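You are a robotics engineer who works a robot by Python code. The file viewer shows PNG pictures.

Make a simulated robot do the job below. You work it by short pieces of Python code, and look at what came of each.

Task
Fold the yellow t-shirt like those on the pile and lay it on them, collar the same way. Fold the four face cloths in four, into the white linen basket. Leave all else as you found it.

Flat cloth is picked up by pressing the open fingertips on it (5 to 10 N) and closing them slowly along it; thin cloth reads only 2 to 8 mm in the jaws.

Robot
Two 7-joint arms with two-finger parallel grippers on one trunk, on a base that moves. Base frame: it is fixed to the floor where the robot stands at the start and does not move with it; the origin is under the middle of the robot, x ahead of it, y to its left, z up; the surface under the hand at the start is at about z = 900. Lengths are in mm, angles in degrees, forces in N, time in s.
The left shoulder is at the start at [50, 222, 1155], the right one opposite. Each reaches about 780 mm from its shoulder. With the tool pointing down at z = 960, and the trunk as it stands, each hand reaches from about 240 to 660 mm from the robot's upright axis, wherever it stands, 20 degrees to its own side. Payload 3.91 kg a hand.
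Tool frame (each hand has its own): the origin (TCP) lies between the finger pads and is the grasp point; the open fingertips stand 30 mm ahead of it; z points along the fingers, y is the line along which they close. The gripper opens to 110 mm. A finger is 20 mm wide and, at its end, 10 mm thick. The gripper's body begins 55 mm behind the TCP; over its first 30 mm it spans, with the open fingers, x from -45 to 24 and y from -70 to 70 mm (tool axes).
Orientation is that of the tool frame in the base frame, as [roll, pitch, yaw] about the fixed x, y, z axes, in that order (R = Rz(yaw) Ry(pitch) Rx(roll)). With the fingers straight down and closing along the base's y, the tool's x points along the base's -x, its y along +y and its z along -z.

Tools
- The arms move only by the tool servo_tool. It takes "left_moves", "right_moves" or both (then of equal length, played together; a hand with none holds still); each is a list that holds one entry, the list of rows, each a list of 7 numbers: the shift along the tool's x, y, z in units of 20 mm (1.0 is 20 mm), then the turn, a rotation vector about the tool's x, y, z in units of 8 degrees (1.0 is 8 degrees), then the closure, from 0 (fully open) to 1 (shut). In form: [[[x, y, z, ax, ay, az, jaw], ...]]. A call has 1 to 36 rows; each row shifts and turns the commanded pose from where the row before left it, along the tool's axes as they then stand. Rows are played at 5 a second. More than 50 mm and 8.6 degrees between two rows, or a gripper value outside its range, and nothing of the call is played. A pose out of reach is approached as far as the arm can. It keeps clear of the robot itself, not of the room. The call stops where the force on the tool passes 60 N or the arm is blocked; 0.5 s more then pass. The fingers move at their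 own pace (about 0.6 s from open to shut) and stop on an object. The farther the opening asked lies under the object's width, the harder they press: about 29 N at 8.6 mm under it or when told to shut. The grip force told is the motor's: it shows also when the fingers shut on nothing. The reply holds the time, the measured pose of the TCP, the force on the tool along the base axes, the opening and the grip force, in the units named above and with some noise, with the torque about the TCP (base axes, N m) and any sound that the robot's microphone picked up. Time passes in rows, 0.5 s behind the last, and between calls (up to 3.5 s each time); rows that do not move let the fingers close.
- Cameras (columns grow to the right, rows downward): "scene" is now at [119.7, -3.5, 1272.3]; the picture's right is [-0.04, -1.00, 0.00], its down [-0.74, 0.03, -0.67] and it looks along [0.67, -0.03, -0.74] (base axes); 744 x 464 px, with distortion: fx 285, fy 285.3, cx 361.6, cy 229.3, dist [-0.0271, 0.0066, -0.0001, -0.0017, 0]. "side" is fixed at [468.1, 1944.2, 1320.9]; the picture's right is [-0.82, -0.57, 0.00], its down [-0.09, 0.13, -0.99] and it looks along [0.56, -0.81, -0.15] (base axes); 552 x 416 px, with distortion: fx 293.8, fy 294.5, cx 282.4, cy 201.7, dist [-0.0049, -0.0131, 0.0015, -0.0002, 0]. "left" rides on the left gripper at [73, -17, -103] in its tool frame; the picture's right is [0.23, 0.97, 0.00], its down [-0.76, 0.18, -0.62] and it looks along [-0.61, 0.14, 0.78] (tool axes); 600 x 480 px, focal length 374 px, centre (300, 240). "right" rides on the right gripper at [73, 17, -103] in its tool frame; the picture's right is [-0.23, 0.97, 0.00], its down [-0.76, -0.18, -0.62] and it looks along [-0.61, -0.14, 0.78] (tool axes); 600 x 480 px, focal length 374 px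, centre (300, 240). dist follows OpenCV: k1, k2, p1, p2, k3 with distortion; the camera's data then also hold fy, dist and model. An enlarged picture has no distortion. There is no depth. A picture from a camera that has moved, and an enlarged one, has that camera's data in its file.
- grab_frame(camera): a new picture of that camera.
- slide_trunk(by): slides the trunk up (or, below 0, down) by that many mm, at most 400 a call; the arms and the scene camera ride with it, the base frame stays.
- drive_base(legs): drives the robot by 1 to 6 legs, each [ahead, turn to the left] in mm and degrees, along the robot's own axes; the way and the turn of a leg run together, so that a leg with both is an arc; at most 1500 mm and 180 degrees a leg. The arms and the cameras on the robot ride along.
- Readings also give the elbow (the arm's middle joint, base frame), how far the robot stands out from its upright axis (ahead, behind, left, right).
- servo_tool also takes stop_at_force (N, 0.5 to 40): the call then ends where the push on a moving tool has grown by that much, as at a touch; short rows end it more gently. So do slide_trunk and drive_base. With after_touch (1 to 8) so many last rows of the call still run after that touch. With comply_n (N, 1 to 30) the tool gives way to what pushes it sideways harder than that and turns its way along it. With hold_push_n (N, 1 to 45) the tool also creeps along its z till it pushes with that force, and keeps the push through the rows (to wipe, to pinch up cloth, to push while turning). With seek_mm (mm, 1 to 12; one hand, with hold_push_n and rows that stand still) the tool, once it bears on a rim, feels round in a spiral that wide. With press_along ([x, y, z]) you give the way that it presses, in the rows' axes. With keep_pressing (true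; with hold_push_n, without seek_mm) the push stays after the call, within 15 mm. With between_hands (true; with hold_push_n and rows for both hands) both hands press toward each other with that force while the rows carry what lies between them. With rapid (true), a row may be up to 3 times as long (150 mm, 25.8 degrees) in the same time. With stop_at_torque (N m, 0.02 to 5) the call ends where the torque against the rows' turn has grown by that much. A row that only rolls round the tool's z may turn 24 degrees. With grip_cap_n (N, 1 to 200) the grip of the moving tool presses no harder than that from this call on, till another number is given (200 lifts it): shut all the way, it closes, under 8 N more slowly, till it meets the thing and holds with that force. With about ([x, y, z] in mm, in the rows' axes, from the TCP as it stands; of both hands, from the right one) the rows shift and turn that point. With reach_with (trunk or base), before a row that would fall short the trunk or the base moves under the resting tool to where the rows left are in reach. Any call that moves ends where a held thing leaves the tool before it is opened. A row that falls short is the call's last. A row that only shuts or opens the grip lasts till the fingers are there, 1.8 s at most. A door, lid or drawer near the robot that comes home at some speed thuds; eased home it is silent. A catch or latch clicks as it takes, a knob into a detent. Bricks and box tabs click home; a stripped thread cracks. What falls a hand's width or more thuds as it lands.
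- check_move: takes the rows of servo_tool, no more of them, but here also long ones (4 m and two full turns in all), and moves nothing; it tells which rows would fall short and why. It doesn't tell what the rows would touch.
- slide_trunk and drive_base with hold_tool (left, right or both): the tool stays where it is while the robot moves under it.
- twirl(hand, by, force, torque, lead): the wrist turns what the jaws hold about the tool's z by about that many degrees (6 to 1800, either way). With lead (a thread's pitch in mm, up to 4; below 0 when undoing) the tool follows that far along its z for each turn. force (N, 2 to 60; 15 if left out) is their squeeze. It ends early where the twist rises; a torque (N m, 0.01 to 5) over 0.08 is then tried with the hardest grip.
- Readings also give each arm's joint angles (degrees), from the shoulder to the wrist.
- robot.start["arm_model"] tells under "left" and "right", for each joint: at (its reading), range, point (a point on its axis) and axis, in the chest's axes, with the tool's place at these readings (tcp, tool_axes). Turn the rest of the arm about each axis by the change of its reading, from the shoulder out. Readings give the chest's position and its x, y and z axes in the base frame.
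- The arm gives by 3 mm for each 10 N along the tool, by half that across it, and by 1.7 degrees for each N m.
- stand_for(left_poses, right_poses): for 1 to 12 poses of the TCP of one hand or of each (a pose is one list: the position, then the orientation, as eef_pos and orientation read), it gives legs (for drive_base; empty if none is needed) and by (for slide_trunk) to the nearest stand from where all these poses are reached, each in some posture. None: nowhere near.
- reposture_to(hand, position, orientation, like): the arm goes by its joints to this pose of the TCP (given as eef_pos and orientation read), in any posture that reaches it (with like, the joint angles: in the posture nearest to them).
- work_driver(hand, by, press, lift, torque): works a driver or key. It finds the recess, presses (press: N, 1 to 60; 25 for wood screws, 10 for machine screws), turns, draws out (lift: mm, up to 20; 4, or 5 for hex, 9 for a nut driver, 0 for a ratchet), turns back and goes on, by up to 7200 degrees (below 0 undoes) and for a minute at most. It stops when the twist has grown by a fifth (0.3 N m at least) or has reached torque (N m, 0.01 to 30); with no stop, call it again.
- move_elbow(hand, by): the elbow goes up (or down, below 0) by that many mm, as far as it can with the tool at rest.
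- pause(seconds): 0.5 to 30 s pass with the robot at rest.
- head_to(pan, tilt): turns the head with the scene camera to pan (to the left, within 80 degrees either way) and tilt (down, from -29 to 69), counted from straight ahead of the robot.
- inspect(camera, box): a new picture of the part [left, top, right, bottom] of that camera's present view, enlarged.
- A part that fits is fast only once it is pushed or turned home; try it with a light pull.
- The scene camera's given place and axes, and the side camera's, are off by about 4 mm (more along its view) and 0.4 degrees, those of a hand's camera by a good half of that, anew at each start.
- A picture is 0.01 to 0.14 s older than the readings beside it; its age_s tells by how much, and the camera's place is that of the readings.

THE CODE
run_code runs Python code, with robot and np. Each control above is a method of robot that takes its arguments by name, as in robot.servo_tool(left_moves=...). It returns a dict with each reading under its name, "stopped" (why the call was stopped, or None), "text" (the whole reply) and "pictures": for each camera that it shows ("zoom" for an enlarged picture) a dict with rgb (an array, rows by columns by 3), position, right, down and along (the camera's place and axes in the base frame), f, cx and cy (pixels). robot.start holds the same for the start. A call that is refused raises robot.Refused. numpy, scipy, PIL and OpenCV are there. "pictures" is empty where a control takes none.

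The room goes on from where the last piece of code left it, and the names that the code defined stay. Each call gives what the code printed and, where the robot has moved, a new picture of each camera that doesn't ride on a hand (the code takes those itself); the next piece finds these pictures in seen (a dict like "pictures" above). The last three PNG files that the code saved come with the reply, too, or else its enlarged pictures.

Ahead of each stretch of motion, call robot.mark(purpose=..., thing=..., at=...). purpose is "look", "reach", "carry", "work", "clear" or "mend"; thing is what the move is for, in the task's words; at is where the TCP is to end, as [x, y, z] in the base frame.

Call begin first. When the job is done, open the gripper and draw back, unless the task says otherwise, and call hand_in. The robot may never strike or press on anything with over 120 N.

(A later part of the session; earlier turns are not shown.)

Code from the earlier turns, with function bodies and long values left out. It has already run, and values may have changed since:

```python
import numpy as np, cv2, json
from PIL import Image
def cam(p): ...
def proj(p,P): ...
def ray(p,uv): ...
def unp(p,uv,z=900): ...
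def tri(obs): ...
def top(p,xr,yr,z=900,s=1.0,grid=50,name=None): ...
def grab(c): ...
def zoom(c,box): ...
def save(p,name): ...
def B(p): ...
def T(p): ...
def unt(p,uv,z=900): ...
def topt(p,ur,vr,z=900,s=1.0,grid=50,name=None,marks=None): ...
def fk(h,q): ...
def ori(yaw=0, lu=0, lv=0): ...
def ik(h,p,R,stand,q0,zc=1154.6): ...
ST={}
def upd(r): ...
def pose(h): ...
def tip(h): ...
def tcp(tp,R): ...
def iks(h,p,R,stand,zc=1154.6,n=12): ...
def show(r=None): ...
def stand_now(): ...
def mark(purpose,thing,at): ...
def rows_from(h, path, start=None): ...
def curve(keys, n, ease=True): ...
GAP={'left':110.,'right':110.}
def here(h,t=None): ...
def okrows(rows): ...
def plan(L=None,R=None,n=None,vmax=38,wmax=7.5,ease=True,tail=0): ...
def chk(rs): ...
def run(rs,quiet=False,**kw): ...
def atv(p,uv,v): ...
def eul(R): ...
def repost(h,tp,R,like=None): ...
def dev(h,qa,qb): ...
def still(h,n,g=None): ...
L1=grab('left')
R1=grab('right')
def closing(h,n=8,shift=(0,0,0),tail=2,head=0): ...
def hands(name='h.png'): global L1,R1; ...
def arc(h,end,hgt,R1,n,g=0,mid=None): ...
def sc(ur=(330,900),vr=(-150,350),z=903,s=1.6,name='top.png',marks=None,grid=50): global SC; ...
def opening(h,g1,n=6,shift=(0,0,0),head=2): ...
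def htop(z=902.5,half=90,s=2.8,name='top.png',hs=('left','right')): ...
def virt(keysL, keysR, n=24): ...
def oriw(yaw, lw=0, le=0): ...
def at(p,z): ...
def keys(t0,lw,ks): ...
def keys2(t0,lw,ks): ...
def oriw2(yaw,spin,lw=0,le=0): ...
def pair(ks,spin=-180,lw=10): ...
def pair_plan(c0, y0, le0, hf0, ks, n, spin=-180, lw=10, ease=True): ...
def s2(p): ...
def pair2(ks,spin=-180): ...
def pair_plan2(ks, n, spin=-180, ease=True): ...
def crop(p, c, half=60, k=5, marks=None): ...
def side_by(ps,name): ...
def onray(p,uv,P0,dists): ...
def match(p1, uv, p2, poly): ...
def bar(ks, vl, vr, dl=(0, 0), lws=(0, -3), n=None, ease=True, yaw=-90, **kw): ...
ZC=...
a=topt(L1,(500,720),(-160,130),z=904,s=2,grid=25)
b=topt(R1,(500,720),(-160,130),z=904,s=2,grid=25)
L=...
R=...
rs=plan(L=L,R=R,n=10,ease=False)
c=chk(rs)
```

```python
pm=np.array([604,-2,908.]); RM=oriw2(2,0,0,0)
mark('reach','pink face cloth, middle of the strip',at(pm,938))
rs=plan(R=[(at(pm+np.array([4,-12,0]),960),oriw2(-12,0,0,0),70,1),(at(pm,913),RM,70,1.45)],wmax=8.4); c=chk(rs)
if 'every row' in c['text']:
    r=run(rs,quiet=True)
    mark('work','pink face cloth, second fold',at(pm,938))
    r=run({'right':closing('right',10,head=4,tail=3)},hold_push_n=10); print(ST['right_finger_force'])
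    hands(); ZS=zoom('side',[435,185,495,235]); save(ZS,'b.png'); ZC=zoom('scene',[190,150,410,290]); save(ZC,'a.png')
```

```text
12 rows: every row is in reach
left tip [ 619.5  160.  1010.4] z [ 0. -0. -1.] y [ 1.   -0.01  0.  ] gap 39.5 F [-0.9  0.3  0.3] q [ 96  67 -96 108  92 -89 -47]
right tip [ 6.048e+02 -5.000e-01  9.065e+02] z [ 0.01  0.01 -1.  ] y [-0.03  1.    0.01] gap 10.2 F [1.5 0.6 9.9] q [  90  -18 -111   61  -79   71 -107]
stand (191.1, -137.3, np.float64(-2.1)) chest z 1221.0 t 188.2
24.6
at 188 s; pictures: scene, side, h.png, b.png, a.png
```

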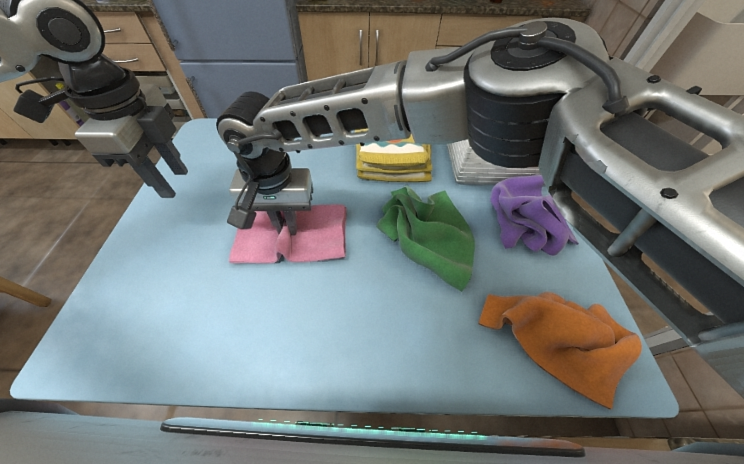

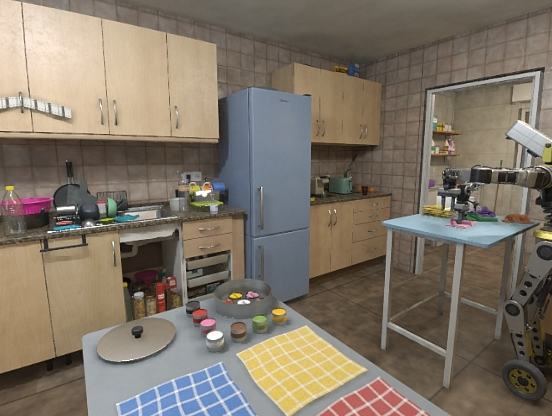

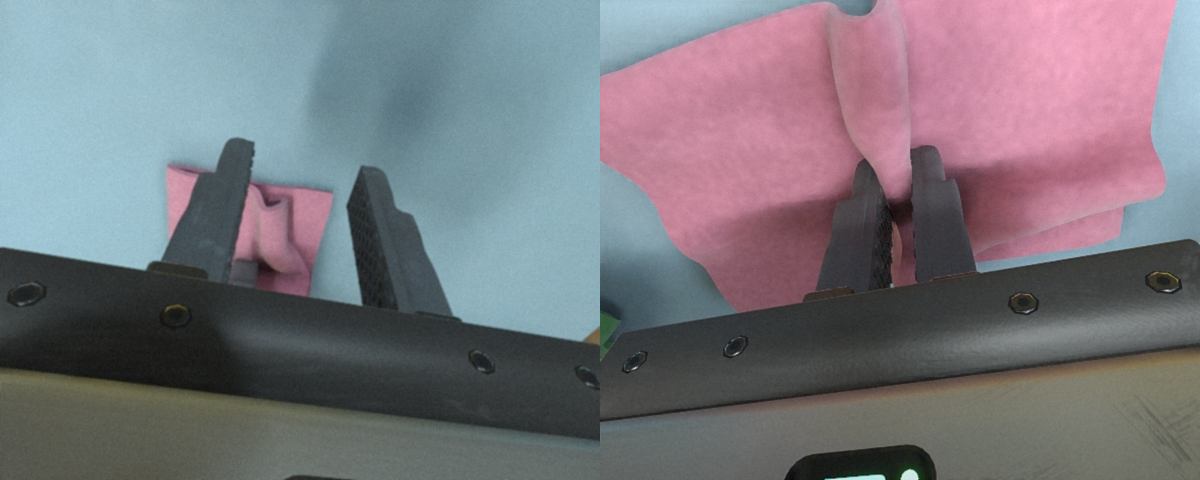

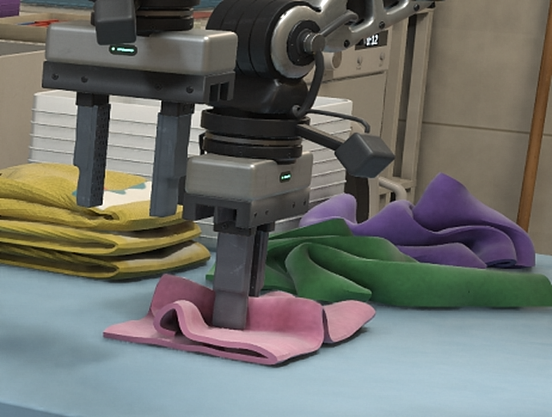

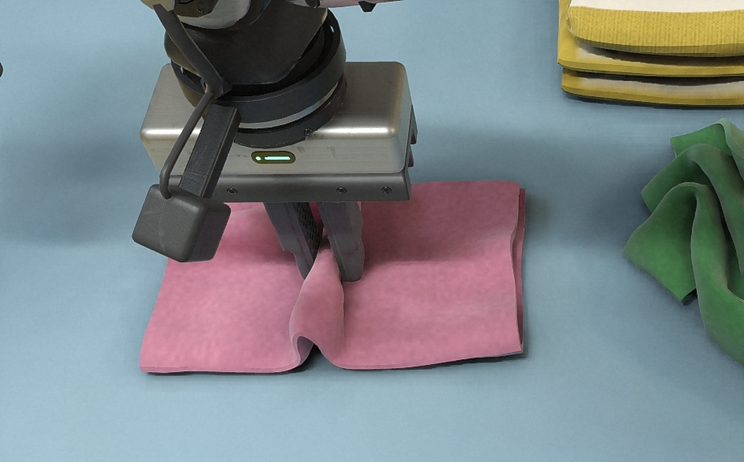

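```python
mark('carry','pink face cloth, into the white linen basket',(790,-427,980))
rs=plan(R=[((605,-3,960),oriw2(2,0,0,0),0,1),((625,-50,1075),oriw2(-20,0,0,0),0,2.6)],vmax=28); c=chk(rs)
r=run(rs); hands(); ZS=zoom('side',[435,165,505,235]); save(ZS,'b.png'); ZC=zoom('scene',[210,60,430,260]); save(ZC,'a.png')
SC=grab('scene')
print('rim',unt(SC,[(457,79),(546,81),(584,137),(475,139)],1025),'foot',unt(SC,[(457,182),(444,127)],902))
```

```text
9 rows: every row is in reach
left tip [ 620.   160.2 1009.9] z [ 0. -0. -1.] y [ 1.   -0.01  0.  ] gap 39.5 F [-0.9  0.  -0.1] q [ 96  67 -96 108  92 -89 -47]
right tip [ 625.1  -51.2 1071.6] z [ 0. -0. -1.] y [ 0.34  0.94 -0.  ] gap 9.5 F [-0.8  1.   0.1] q [ 108   -7 -100   69  -69   86  -89]
stand (191.1, -137.3, np.float64(-2.1)) chest z 1221.0 t 190.5
rim [[ 938.  -335.9 1025. ]
 [ 937.3 -532.6 1025. ]
 [ 737.5 -526.2 1025. ]
 [ 725.7 -327.8 1025. ]] foot [[ 745.4 -332.9  902. ]
 [ 942.  -336.1  902. ]]
at 191 s; pictures: scene, side, h.png, b.png, a.png
```

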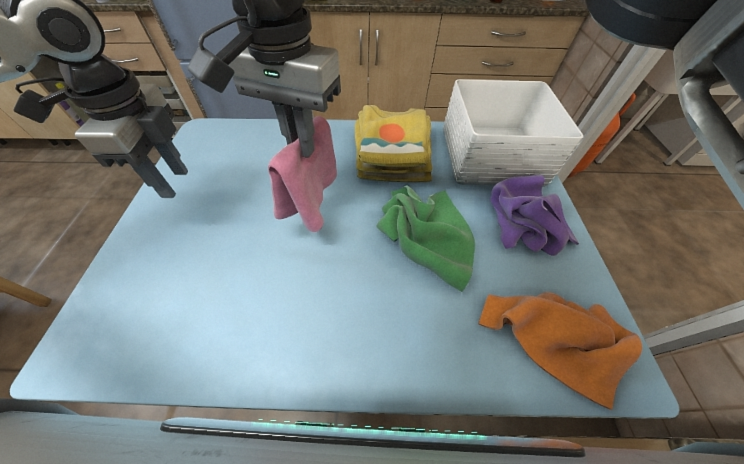

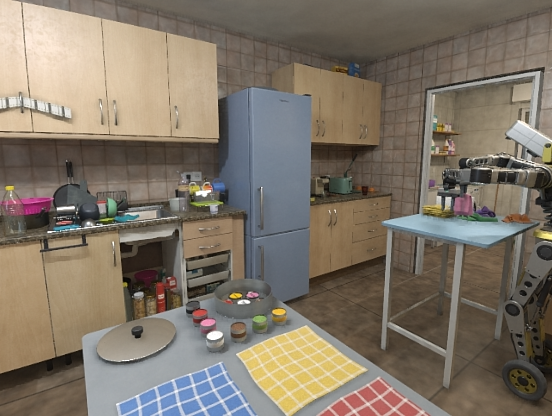

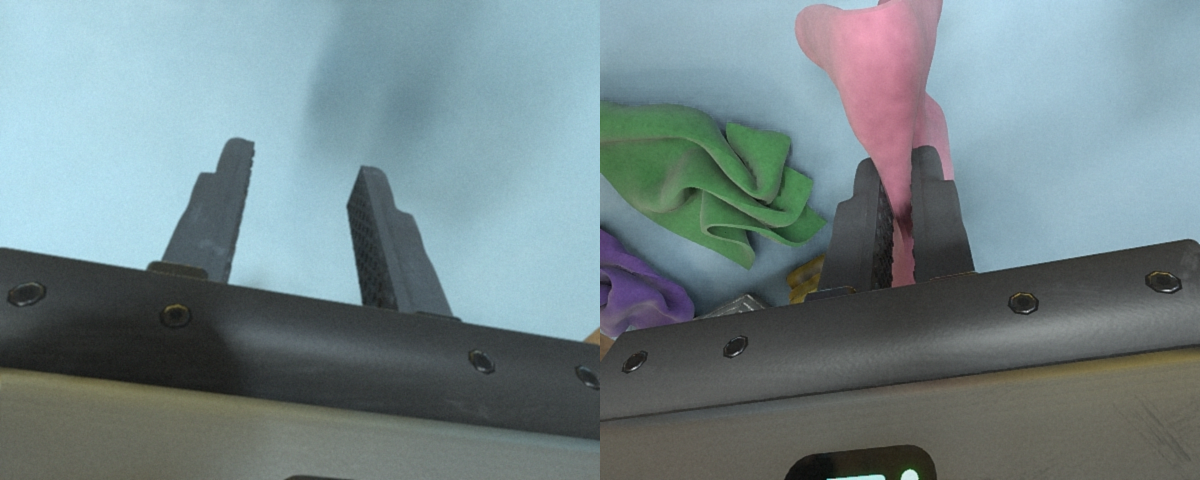

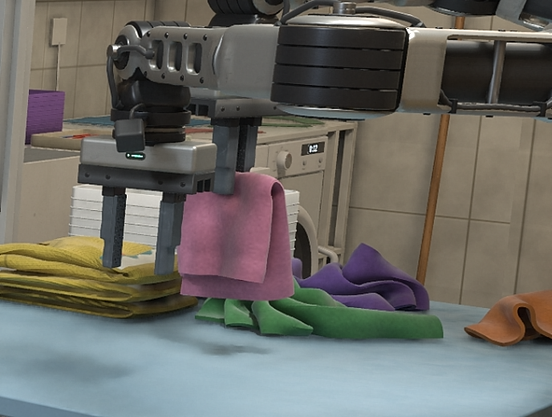

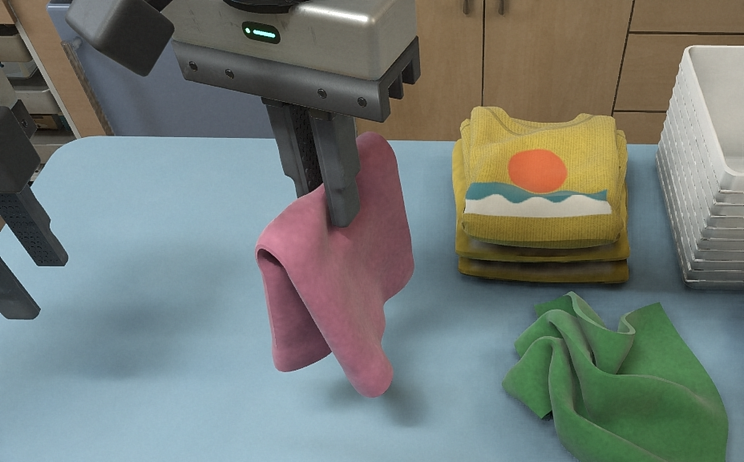

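```python
# calibrate the side camera on the left fingertips
_,Rl=pose('left'); g=ST['left_finger_gap']
pj=proj(ZS,B([tip('left')+Rl[:,1]*(g/2+5),tip('left')-Rl[:,1]*(g/2+5)])); print(pj)
off=np.array([[112,268],[165,275]])-pj; print(off); off=off.mean(0)
for a,b in [((285,368),(262,281)),((375,392),(289,298)),((262,250),(276,182)),((410,275),(183,295))]:
    X,er=tri([(ZC,a),(ZS,np.array(b)-off)]); print(T(X),er)
def body_pts(tp,R):
    P=[]
    for x in (-45,24):
        for y in np.linspace(-70,70,29):
            for z in (-85,-100,-115): P.append(np.array(tp)+R@np.array([x,y,z]))
    for x in (55,98):
        for y in (-10,42):
            for z in (-118,-150): P.append(np.array(tp)+R@np.array([x,y,z]))
    return np.array(P)
def rim_clear(tp,R):
    # least distance of the gripper's body from the basket's walls
    P=body_pts(tp,R); u0,u1,v0,v1=733,940,-532,-329
    du=np.maximum(u0-P[:,0],P[:,0]-u1); dv=np.maximum(v0-P[:,1],P[:,1]-v1)
    d=np.where((du<0)&(dv<0),-np.maximum(du,dv),np.hypot(np.maximum(du,0),np.maximum(dv,0)))
    return round(float(np.hypot(np.maximum(d-3,0),np.maximum(P[:,2]-1026,0)).min()),1)
def lay_keys(zf,vc=-430,u0=884,u1=792):
    return [((u0,vc,zf+112),38),((u0-14,vc,zf+94),33),((u0-45,vc,zf+72),22),((u1+12,vc,zf+54),10),((u1,vc,zf+46),5)]
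for tp,le in lay_keys(905):
    R=oriw2(-90,0,0,le); q,er,a=ik('right',tcp(tp,R),R,stand_now(),(90,30,-95,60,-110,60,-40),1219); print(tp,le,rim_clear(tp,R),np.round(q),round(er,1))
```

```text
[[110.03068173 259.15281084]
 [160.68216563 266.18103561]]
[[1.96931827 8.84718916]
 [4.31783437 8.81896439]]
[571.5 -11.  988.7] [0.3, 0.3]
[567.5 -69.1 965.6] [2.0, 2.0]
[ 571.5  -22.3 1092.4] [0.2, 0.2]
[684.8 -85.5 954.3] [8.6, 8.6]
(884, -430, 1017) 38 41.1 [  89.   36.  -94.   63. -108.   52.  -58.] 0.0
(870, -430, 999) 33 28.0 [  88.   36.  -94.   62. -105.   55.  -61.] 0.0
(839, -430, 977) 22 7.2 [ 87.  34. -93.  59. -99.  65. -65.] 0.0
(804, -430, 959) 10 6.3 [ 86.  32. -92.  54. -94.  76. -69.] 0.0
(792, -430, 951) 5 4.9 [ 85.  30. -91.  51. -92.  80. -71.] 0.0
at 191 s; pictures: none, as the robot has not moved
```

```python
rs=plan(R=[((720,-220,1160),oriw2(-55,0,0,12),0,1),((845,-425,1150),oriw2(-90,0,0,32),0,2.1),((858,-430,1085),oriw2(-90,0,0,38),0,2.6)],vmax=36); c=chk(rs)
if 'every row' in c['text']:
    r=run(rs); hands(); ZS=zoom('side',[415,165,485,235]); save(ZS,'b.png'); ZC=zoom('scene',[430,30,620,190]); save(ZC,'a.png')
```

```text
25 rows: every row is in reach
left tip [ 620.   160.2 1009.8] z [ 0. -0. -1.] y [ 1.   -0.01  0.  ] gap 39.5 F [-0.6  0.2  1.4] q [ 96  67 -96 108  92 -89 -47]
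right tip [ 856.2 -429.8 1083.1] z [ 0.61 -0.   -0.79] y [0.79 0.   0.61] gap 9.0 F [0.4 0.  2.5] q [ 107   40 -113   73  -95   51  -54]
stand (191.1, -137.3, np.float64(-2.1)) chest z 1220.6 t 197.5
at 198 s; pictures: scene, side, h.png, b.png, a.png
```

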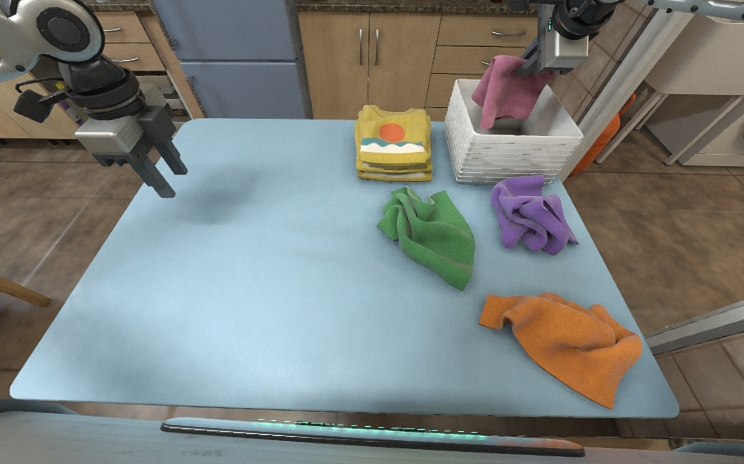

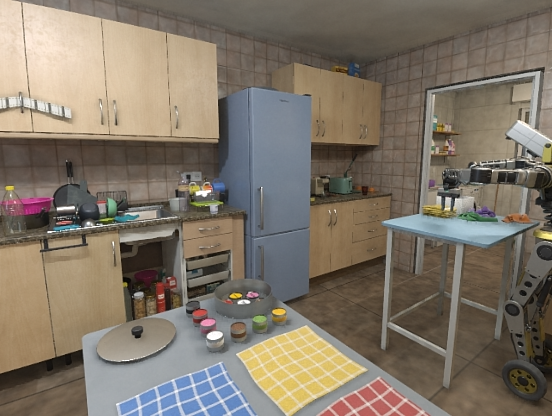

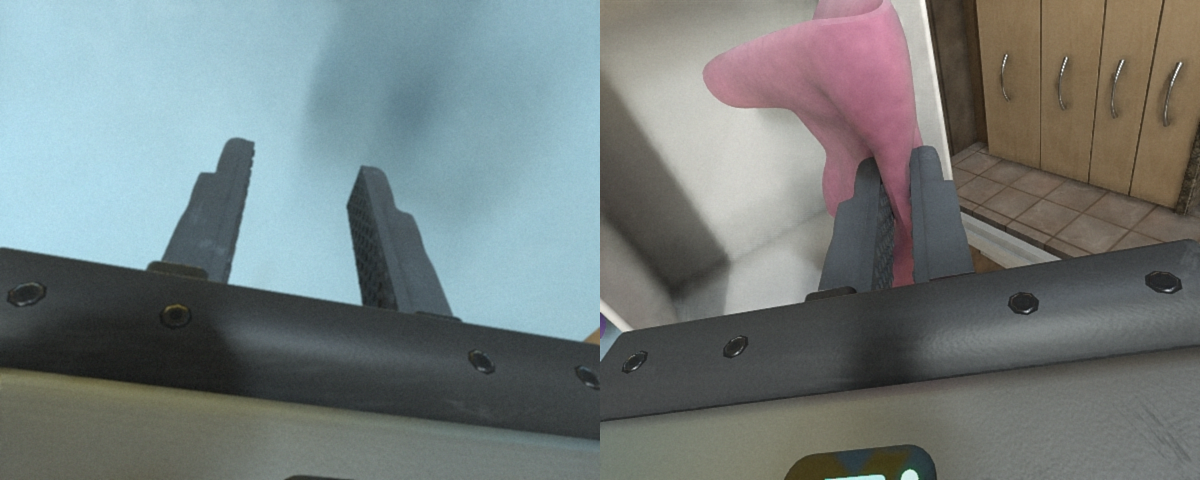

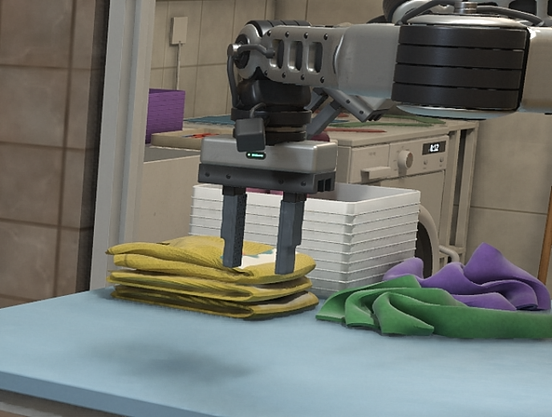

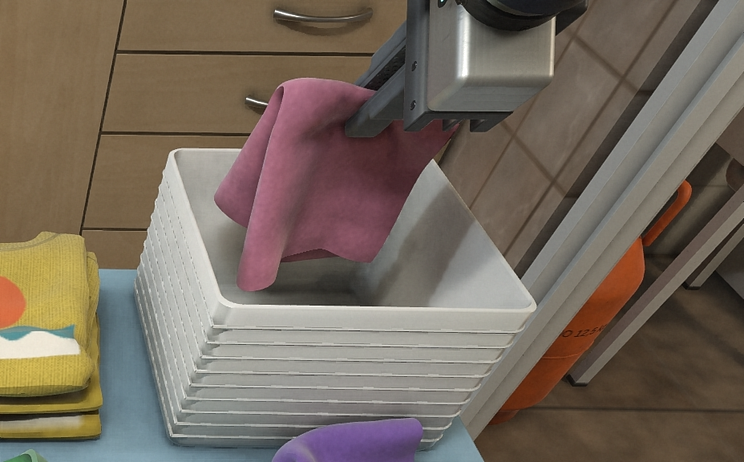

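```python
for a,b in [((252,288),(105,80)),((372,260),(232,212))]:
    X,er=tri([(ZC,a),(R1,b)]); print(T(X),er)
print('far rim',unt(R1,[(328,10),(345,170)],1025),'near rim',unt(R1,[(2,305),(25,328)],1025))
print('floor corner',unt(R1,[(130,262)],905), 'floor edges',unt(R1,[(5,92),(220,210)],905))
print('rim scene',unt(ZC,[(170,150),(216,306),(536,310)],1025))
```

```text
[ 822.8 -385.7  979.5] [1.2, 1.2]
[ 855.6 -484.   983.3] [2.5, 2.5]
far rim [[ 931.8 -386.7 1025. ]
 [ 924.7 -477.6 1025. ]] near rim [[ 734.6 -443.9 1025. ]
 [ 734.1 -459.  1025. ]]
floor corner [[ 782.5 -525.9  905. ]] floor edges [[ 779.4 -384.6  905. ]
 [ 869.9 -525.9  905. ]]
rim scene [[ 933.6 -332.1 1025. ]
 [ 736.8 -325.4 1025. ]
 [ 736.1 -523.9 1025. ]]
at 198 s; pictures: none, as the robot has not moved
```

```python
K=[((884,-432,1030),40,1),((884,-432,1003),38,1.7),((862,-432,992),31,2.6),((836,-432,984),22,3.6)]
for tp,le,t in K: print(rim_clear(tp,oriw2(-90,0,0,le)),end=' ')
rs=plan(R=[(tp,oriw2(-90,0,0,le),0,t) for tp,le,t in K],n=11,ease=False); c=chk(rs)
if 'every row' in c['text']:
    r=run(rs); hands(); ZC=zoom('scene',[430,30,620,190]); save(ZC,'a.png')
```

```text
46.5 33.0 21.3 11.1 11 rows: every row is in reach
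left tip [ 620.   160.1 1009.9] z [ 0. -0. -1.] y [ 1.   -0.01  0.  ] gap 39.5 F [-0.9  0.3  1. ] q [ 96  67 -96 108  92 -89 -47]
right tip [ 837.4 -431.8  984.8] z [ 0.38  0.   -0.93] y [ 0.93 -0.    0.38] gap 9.0 F [ 0.  -0.4  0.1] q [  97   34 -111   60  -86   58  -64]
stand (191.1, -137.3, np.float64(-2.1)) chest z 1220.6 t 200.7
at 201 s; pictures: scene, side, h.png, a.png
```

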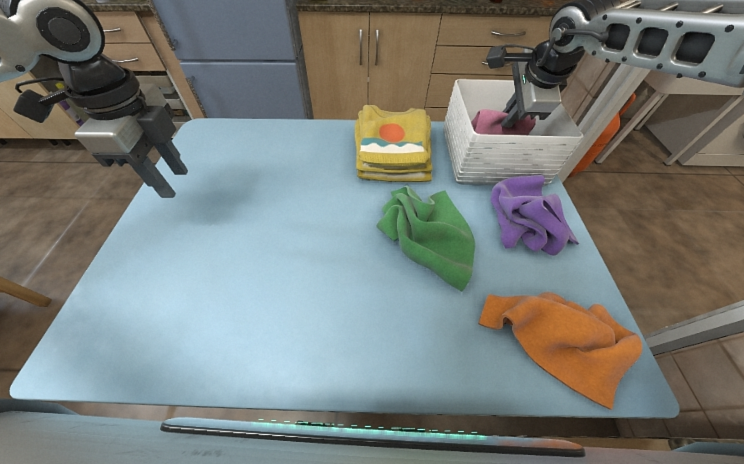

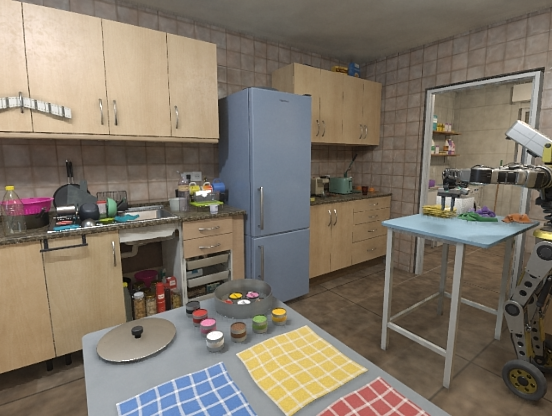

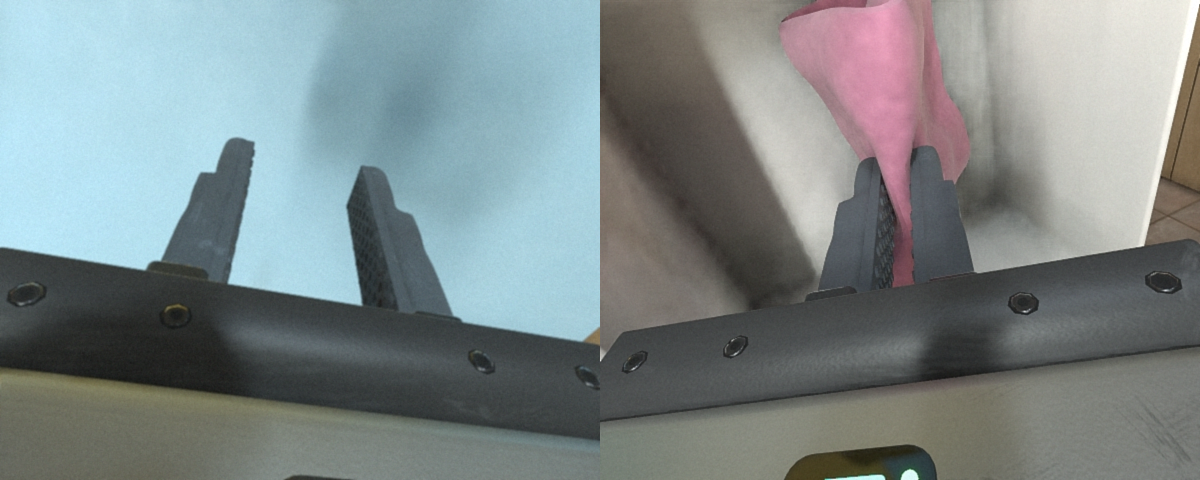

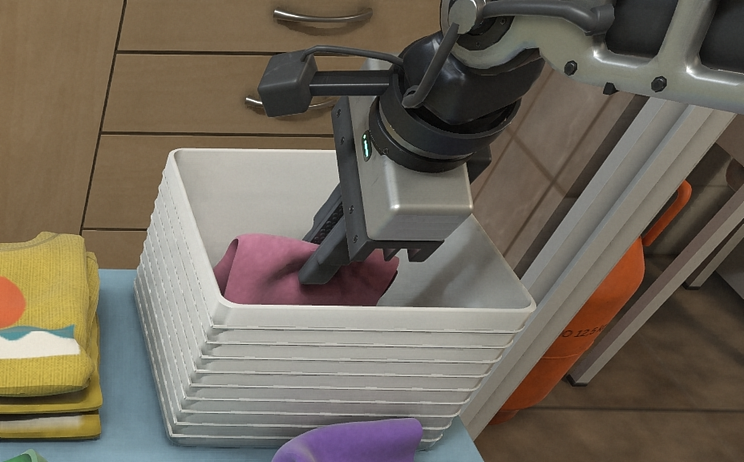

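```python
K=[((805,-432,966),10,1.5),((788,-432,953),3,2.6)]
for tp,le,t in K: print(rim_clear(tp,oriw2(-90,0,0,le)),end=' ')
rs=plan(R=[(tp,oriw2(-90,0,0,le),0,t) for tp,le,t in K],n=7,ease=False); c=chk(rs)
if 'every row' in c['text']:
    r=run(rs); hands(); ZC=zoom('scene',[430,30,620,190]); save(ZC,'a.png')
    print(unt(R1,[(300,240)],905))
```

```text
13.0 9.1 7 rows: every row is in reach
left tip [ 620.   160.2 1009.8] z [ 0. -0. -1.] y [ 1.   -0.01  0.  ] gap 39.5 F [-0.9 -0.   0.8] q [ 96  67 -96 108  92 -89 -47]
right tip [ 788.2 -432.2  953.1] z [ 0.06 -0.   -1.  ] y [1.   0.   0.06] gap 9.0 F [0.7 0.2 0.4] q [  94   28 -112   49  -76   74  -73]
stand (191.1, -137.3, np.float64(-2.1)) chest z 1221.3 t 202.6
[[ 774.7 -499.5  905. ]]
at 203 s; pictures: scene, side, h.png, a.png
```

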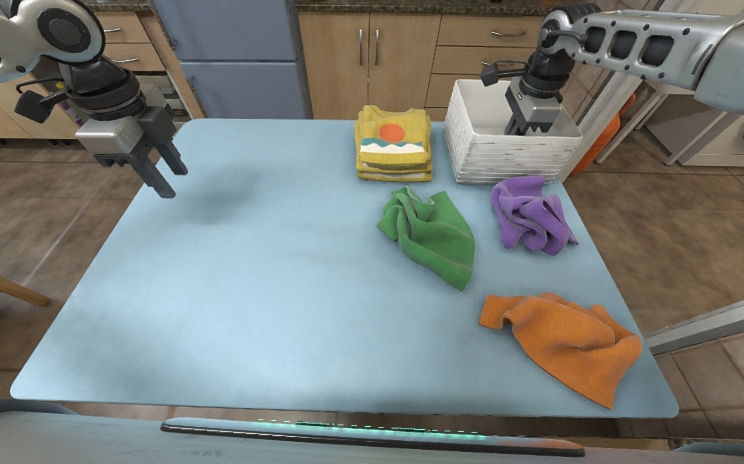

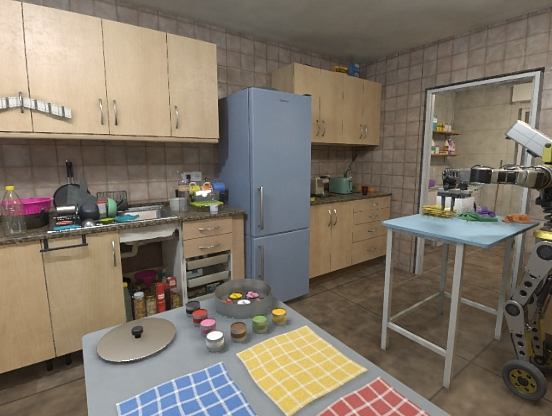

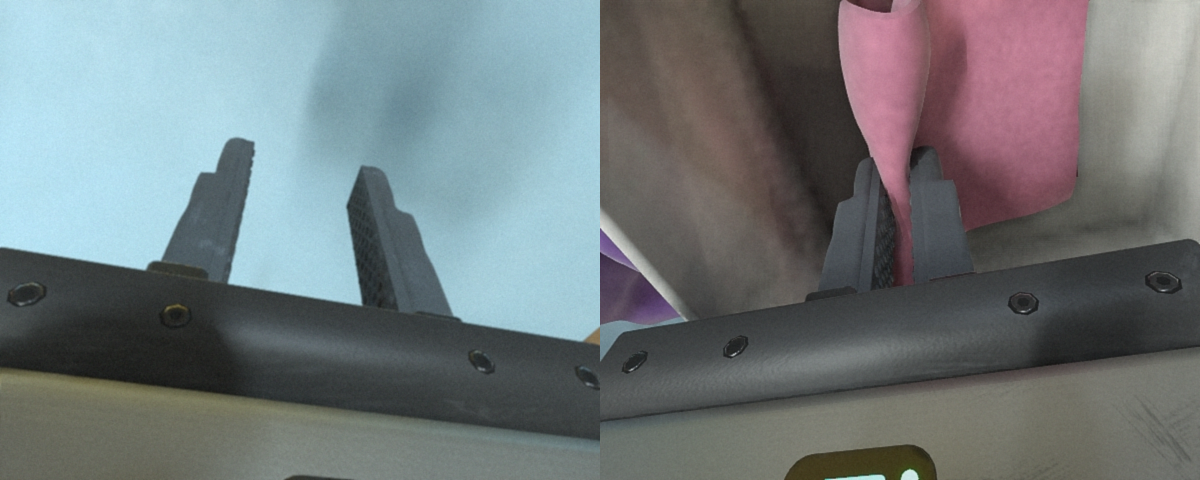

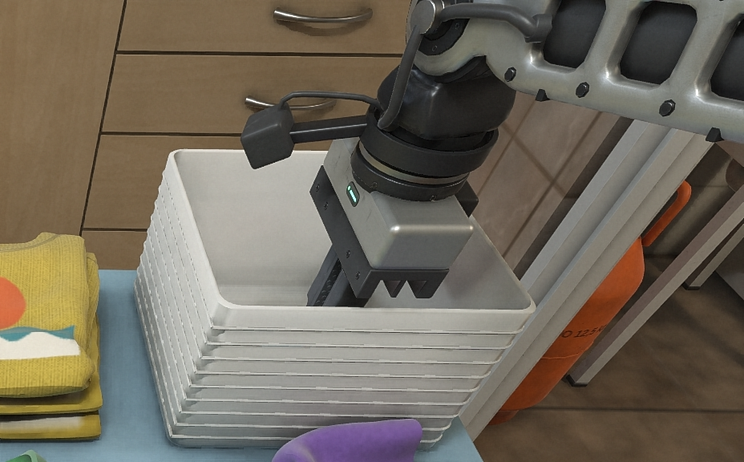

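```python
mark('clear','pink face cloth',(790,-400,1110))
K=[((783,-432,952),3,24,1.5),((781,-432,985),3,24,3),((800,-405,1075),5,36,5.5)]
rs=plan(R=[(tp,oriw2(-90,0,0,le),g,t) for tp,le,g,t in K],n=9,ease=False); c=chk(rs)
if 'every row' in c['text']:
    r=run(rs); hands(); 
    topt(R1,(720,960),(-550,-310),z=915,s=3,grid=25,name='top.png')
```

```text
9 rows: every row is in reach
left tip [ 620.   160.2 1009.8] z [ 0. -0. -1.] y [ 1.   -0.01  0.  ] gap 39.5 F [-1.  -0.   0.3] q [ 96  67 -96 108  92 -89 -47]
right tip [ 800.1 -405.1 1074.7] z [ 0.08  0.01 -1.  ] y [ 1.   -0.    0.08] gap 36.2 F [-0.9 -0.6  0.8] q [ 104   24 -108   46  -74   86  -72]
stand (191.1, -137.3, np.float64(-2.1)) chest z 1221.3 t 204.8
at 205 s; pictures: scene, side, h.png, top.png
```

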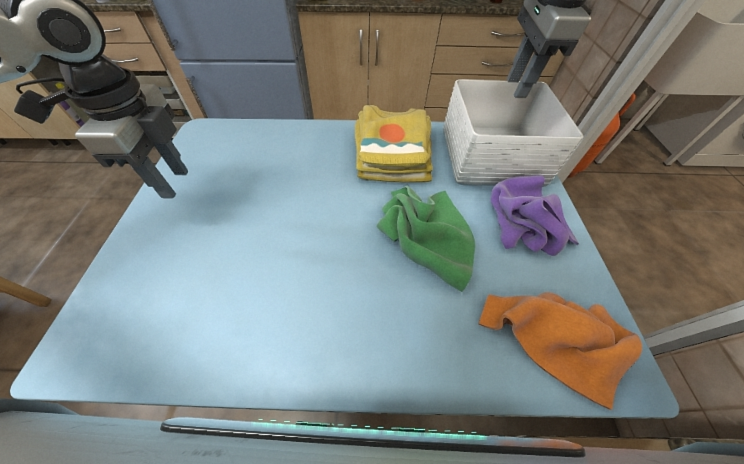

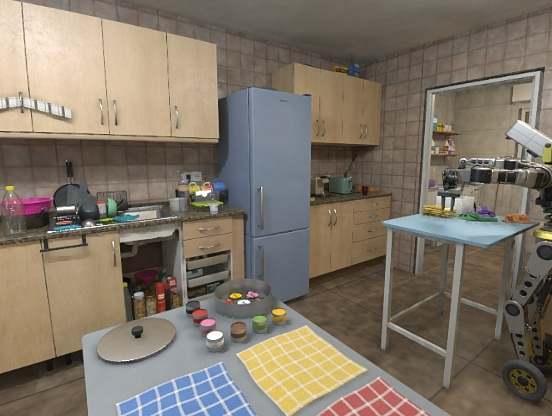

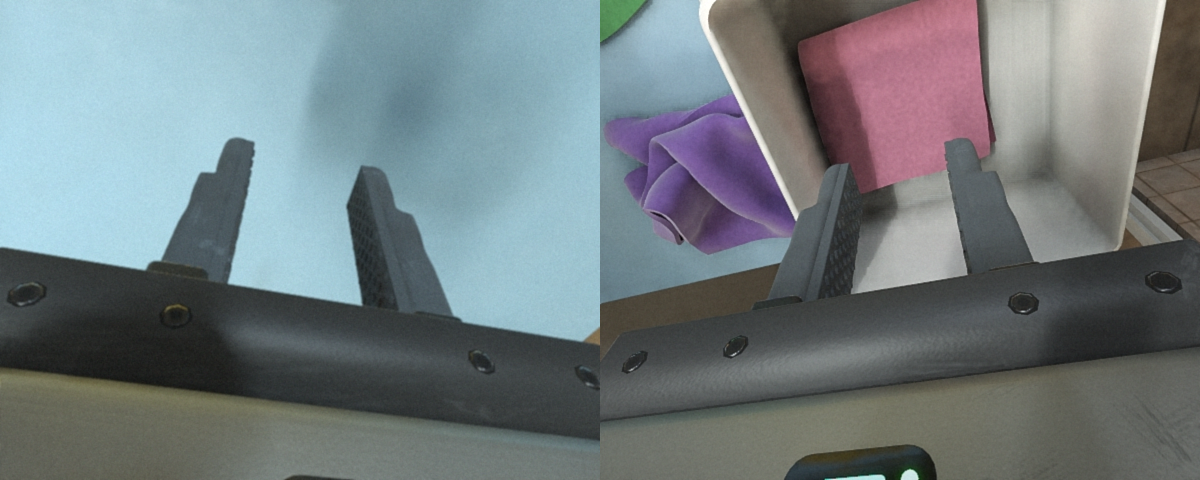

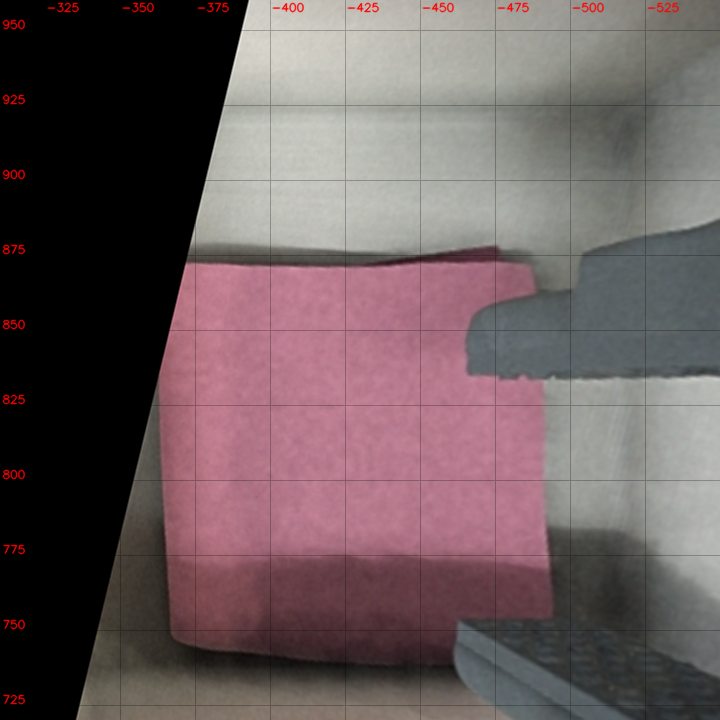

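```python
z=zoom('right',[180,0,430,200]); save(z,'a.png')
z=zoom('right',[0,80,220,256]); save(z,'b.png'); RV=R1
sc(ur=(310,780),vr=(-580,-100),z=905,s=2,grid=25)
```

```text
at 205 s; pictures: a.png, b.png, top.png
```

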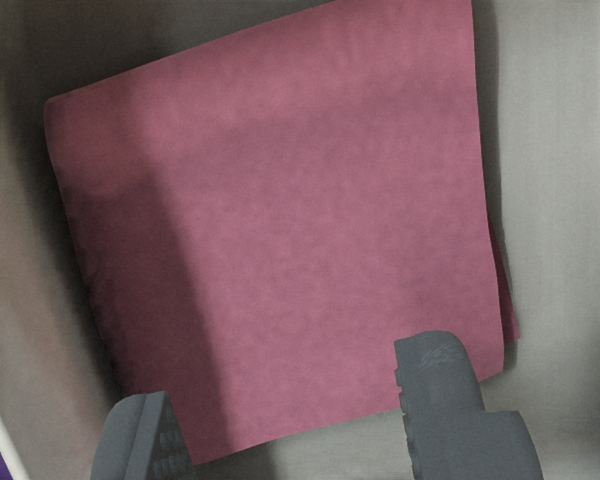

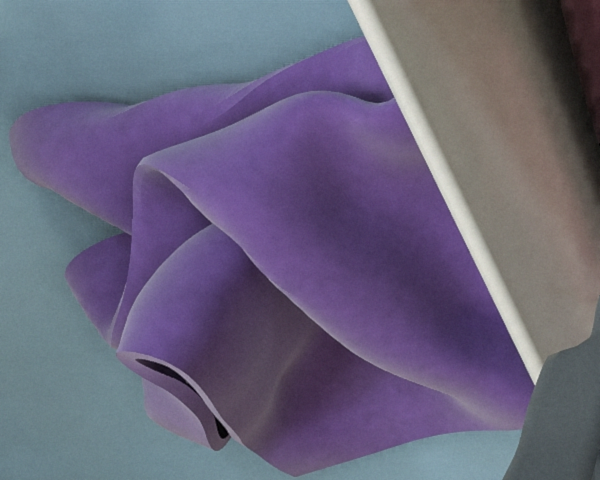

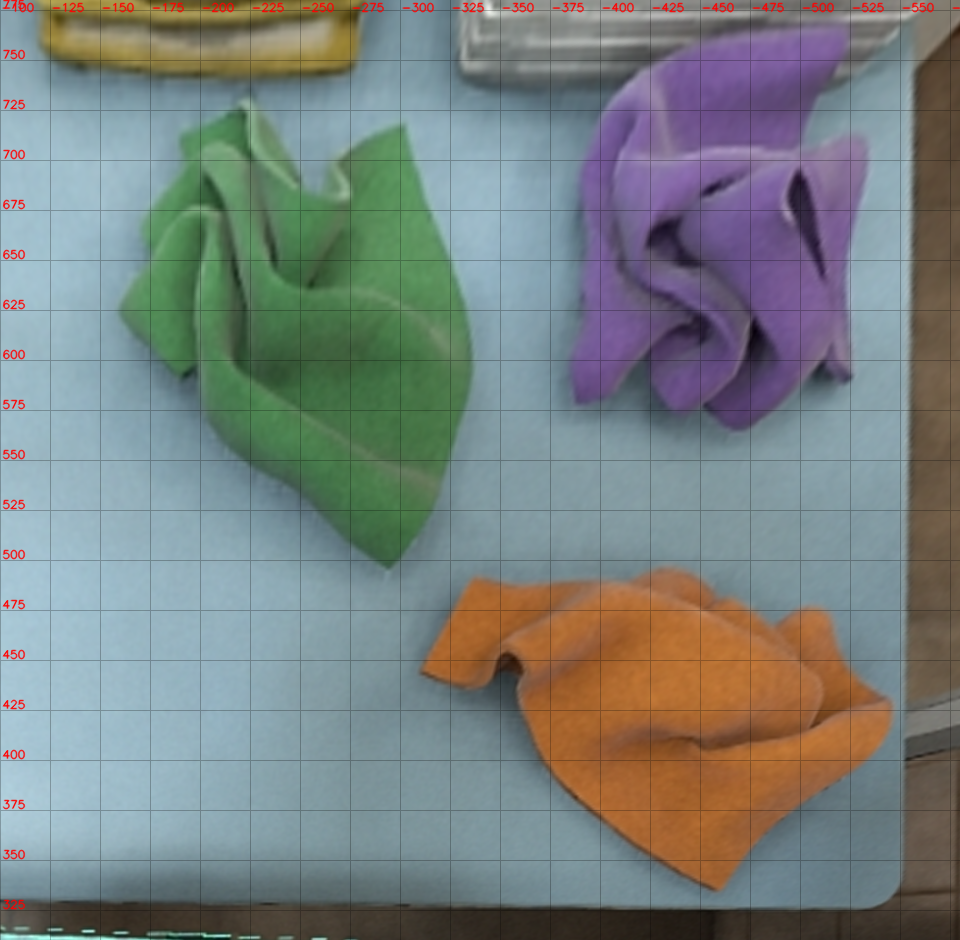

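```python
cB=np.array([713,-299,904.]); d2=np.array([-0.96,-0.28,0]); d1=np.array([-0.28,0.96,0])
pP=cB+d1*15+d2*29; yw=-90+np.degrees(np.arctan2(0.28,0.96)); print(pP,yw)
RP=oriw2(yw,0,7,0); print(rim_clear(pP,RP))
mark('reach','green face cloth',at(pP,960))
rs=plan(R=[((700,-305,1050),oriw2(yw-4,0,5,0),38,1),(at(pP+d1*4,940),RP,38,1.9)]); c=chk(rs)
if 'every row' in c['text']:
    r=run(rs); hands(); htop(z=905,hs=('right',))
```

```text
[ 680.96 -292.72  904.  ] -73.73979529168804
12.1
9 rows: every row is in reach
left tip [ 620.   160.1 1009.9] z [ 0. -0. -1.] y [ 1.   -0.01  0.  ] gap 39.5 F [-1.1 -0.2  0.3] q [ 96  67 -96 108  92 -89 -47]
right tip [ 679.5 -289.5  938.9] z [ 0.04 -0.12 -0.99] y [0.96 0.28 0.  ] gap 39.2 F [ 0.4 -0.2 -0.1] q [ 100   24 -116   87  -85   73  -48]
stand (191.1, -137.3, np.float64(-2.1)) chest z 1220.8 t 207.1
at 207 s; pictures: scene, side, h.png, top.png
```

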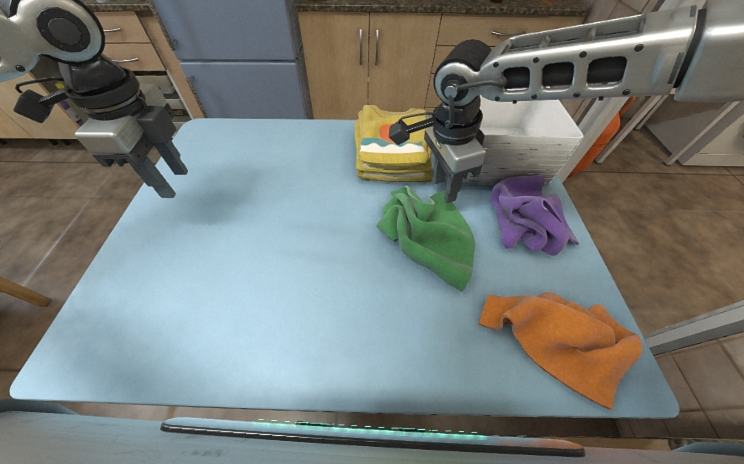

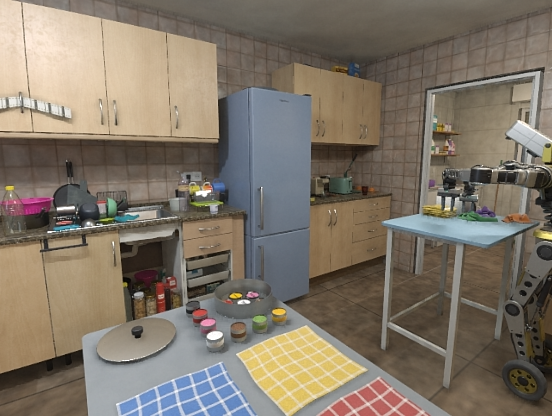

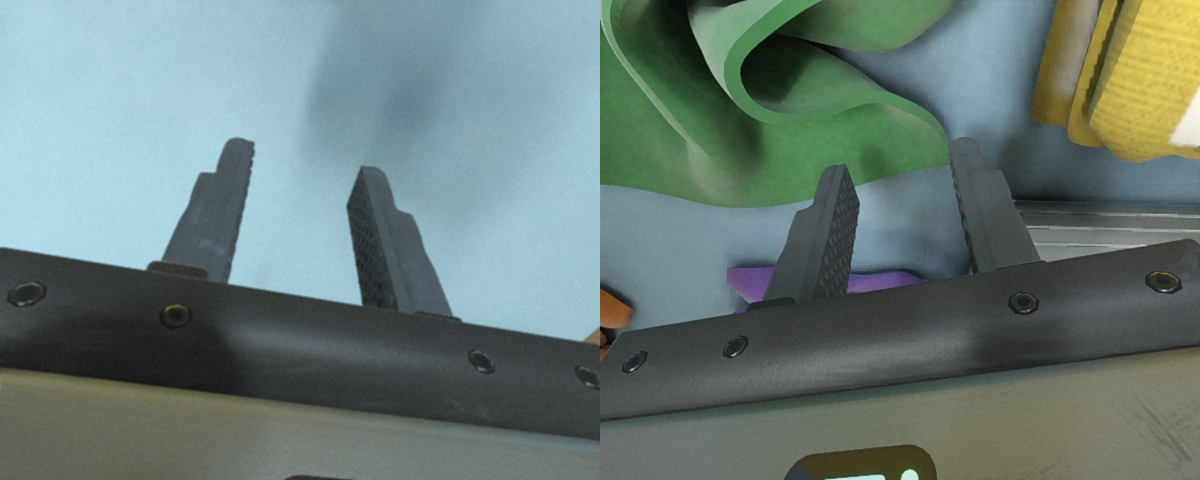

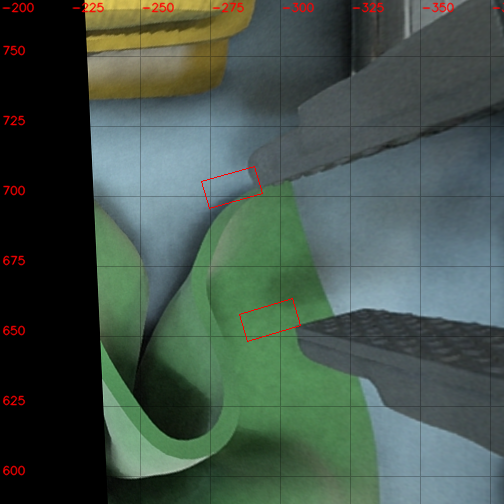

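```python
pP=np.array([710,-302,904.])+d1*12+d2*29; RP=oriw2(yw,0,12,0); print(pP,rim_clear(pP,RP))
mark('work','green face cloth, pinch a corner',at(pP,934))
run(plan(R=[(at(pP+d1*1.5,910),RP,GAP['right'])],n=4),quiet=True)
r=run({'right':closing('right',7,head=4,tail=3)},hold_push_n=9)
print(ST['right_finger_force']); hands()
```

```text
[ 678.8 -298.6  904. ] 15.1
left tip [ 619.4  160.4 1010.1] z [ 0. -0. -1.] y [ 1.   -0.01  0.  ] gap 39.5 F [-0.9  0.1  0.4] q [ 96  67 -96 108  92 -89 -47]
right tip [ 679.8 -299.   904.8] z [ 0.07 -0.2  -0.98] y [0.96 0.28 0.01] gap 7.0 F [-1.   1.   9.1] q [  98   21 -121   86  -90   71  -44]
stand (191.1, -137.3, np.float64(-2.1)) chest z 1221.7 t 216.2
5.4
at 216 s; pictures: scene, side, h.png
```

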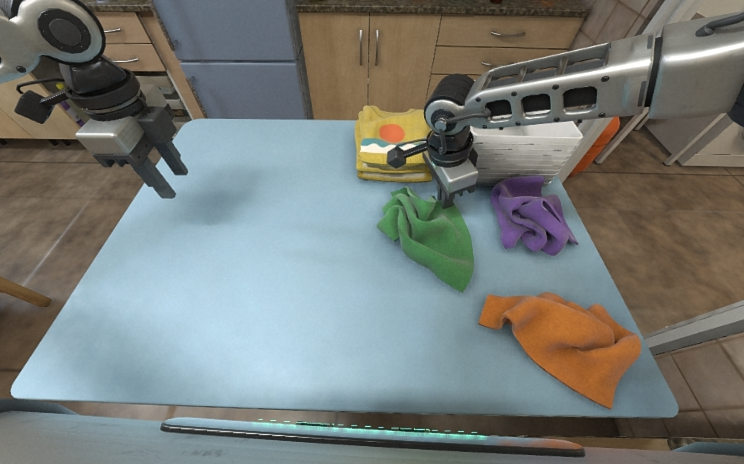

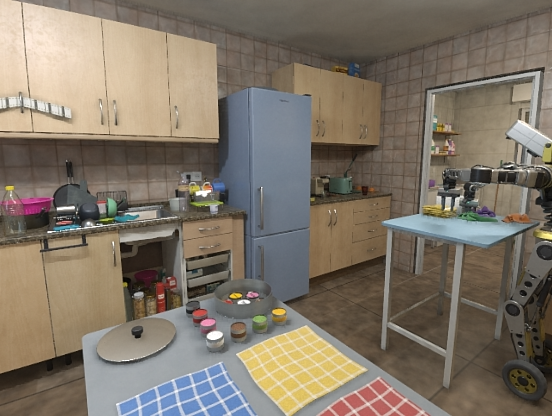

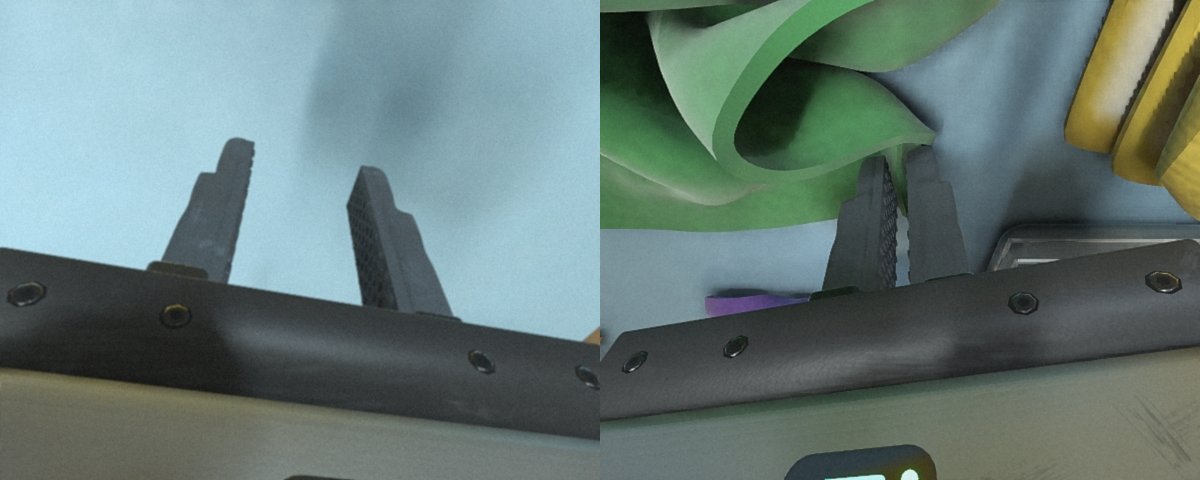

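```python
mark('carry','green face cloth, lift by a corner',(560,-180,1292))
RGL=oriw2(-90,0,88,0)
t0=tip('right')
R=[(t0+np.array([-3,1,8]),RP,0,0.3),((640,-270,1060),oriw2(-80,0,0,3),0,1.6),((560,-170,1265),oriw2(-90,0,-25,10),0,3.4)]
L=[((612,70,1060),oriw2(-90,0,45,0),50,1.7),((600,0,1085),RGL,60,3.4)]
rs=plan(L=L,R=R,vmax=32); c=chk(rs)
if 'every row' in c['text']:
    r=run(rs); print(ST['right_finger_force']); hands()
    ZS=zoom('side',[435,140,515,230]); save(ZS,'b.png')
    ZC=zoom('scene',[220,0,560,300]); save(ZC,'a.png')
```

```text
19 rows: every row is in reach
left tip [ 6.0140e+02 -5.0000e-01  1.0845e+03] z [ 0.   -1.   -0.04] y [ 1.  0. -0.] gap 60.0 F [-2.7  3.4 -3.1] q [ 40  69 -54 103 164 -58 -97]
right tip [ 562.  -169.6 1261.1] z [ 0.15  0.42 -0.9 ] y [0.99 0.   0.17] gap 4.0 F [ 0.6 -0.4 -0.6] q [128  34 -89 104 -54  77 -20]
stand (191.1, -137.3, np.float64(-2.1)) chest z 1221.0 t 220.6
29.3
at 221 s; pictures: scene, side, h.png, b.png, a.png
```

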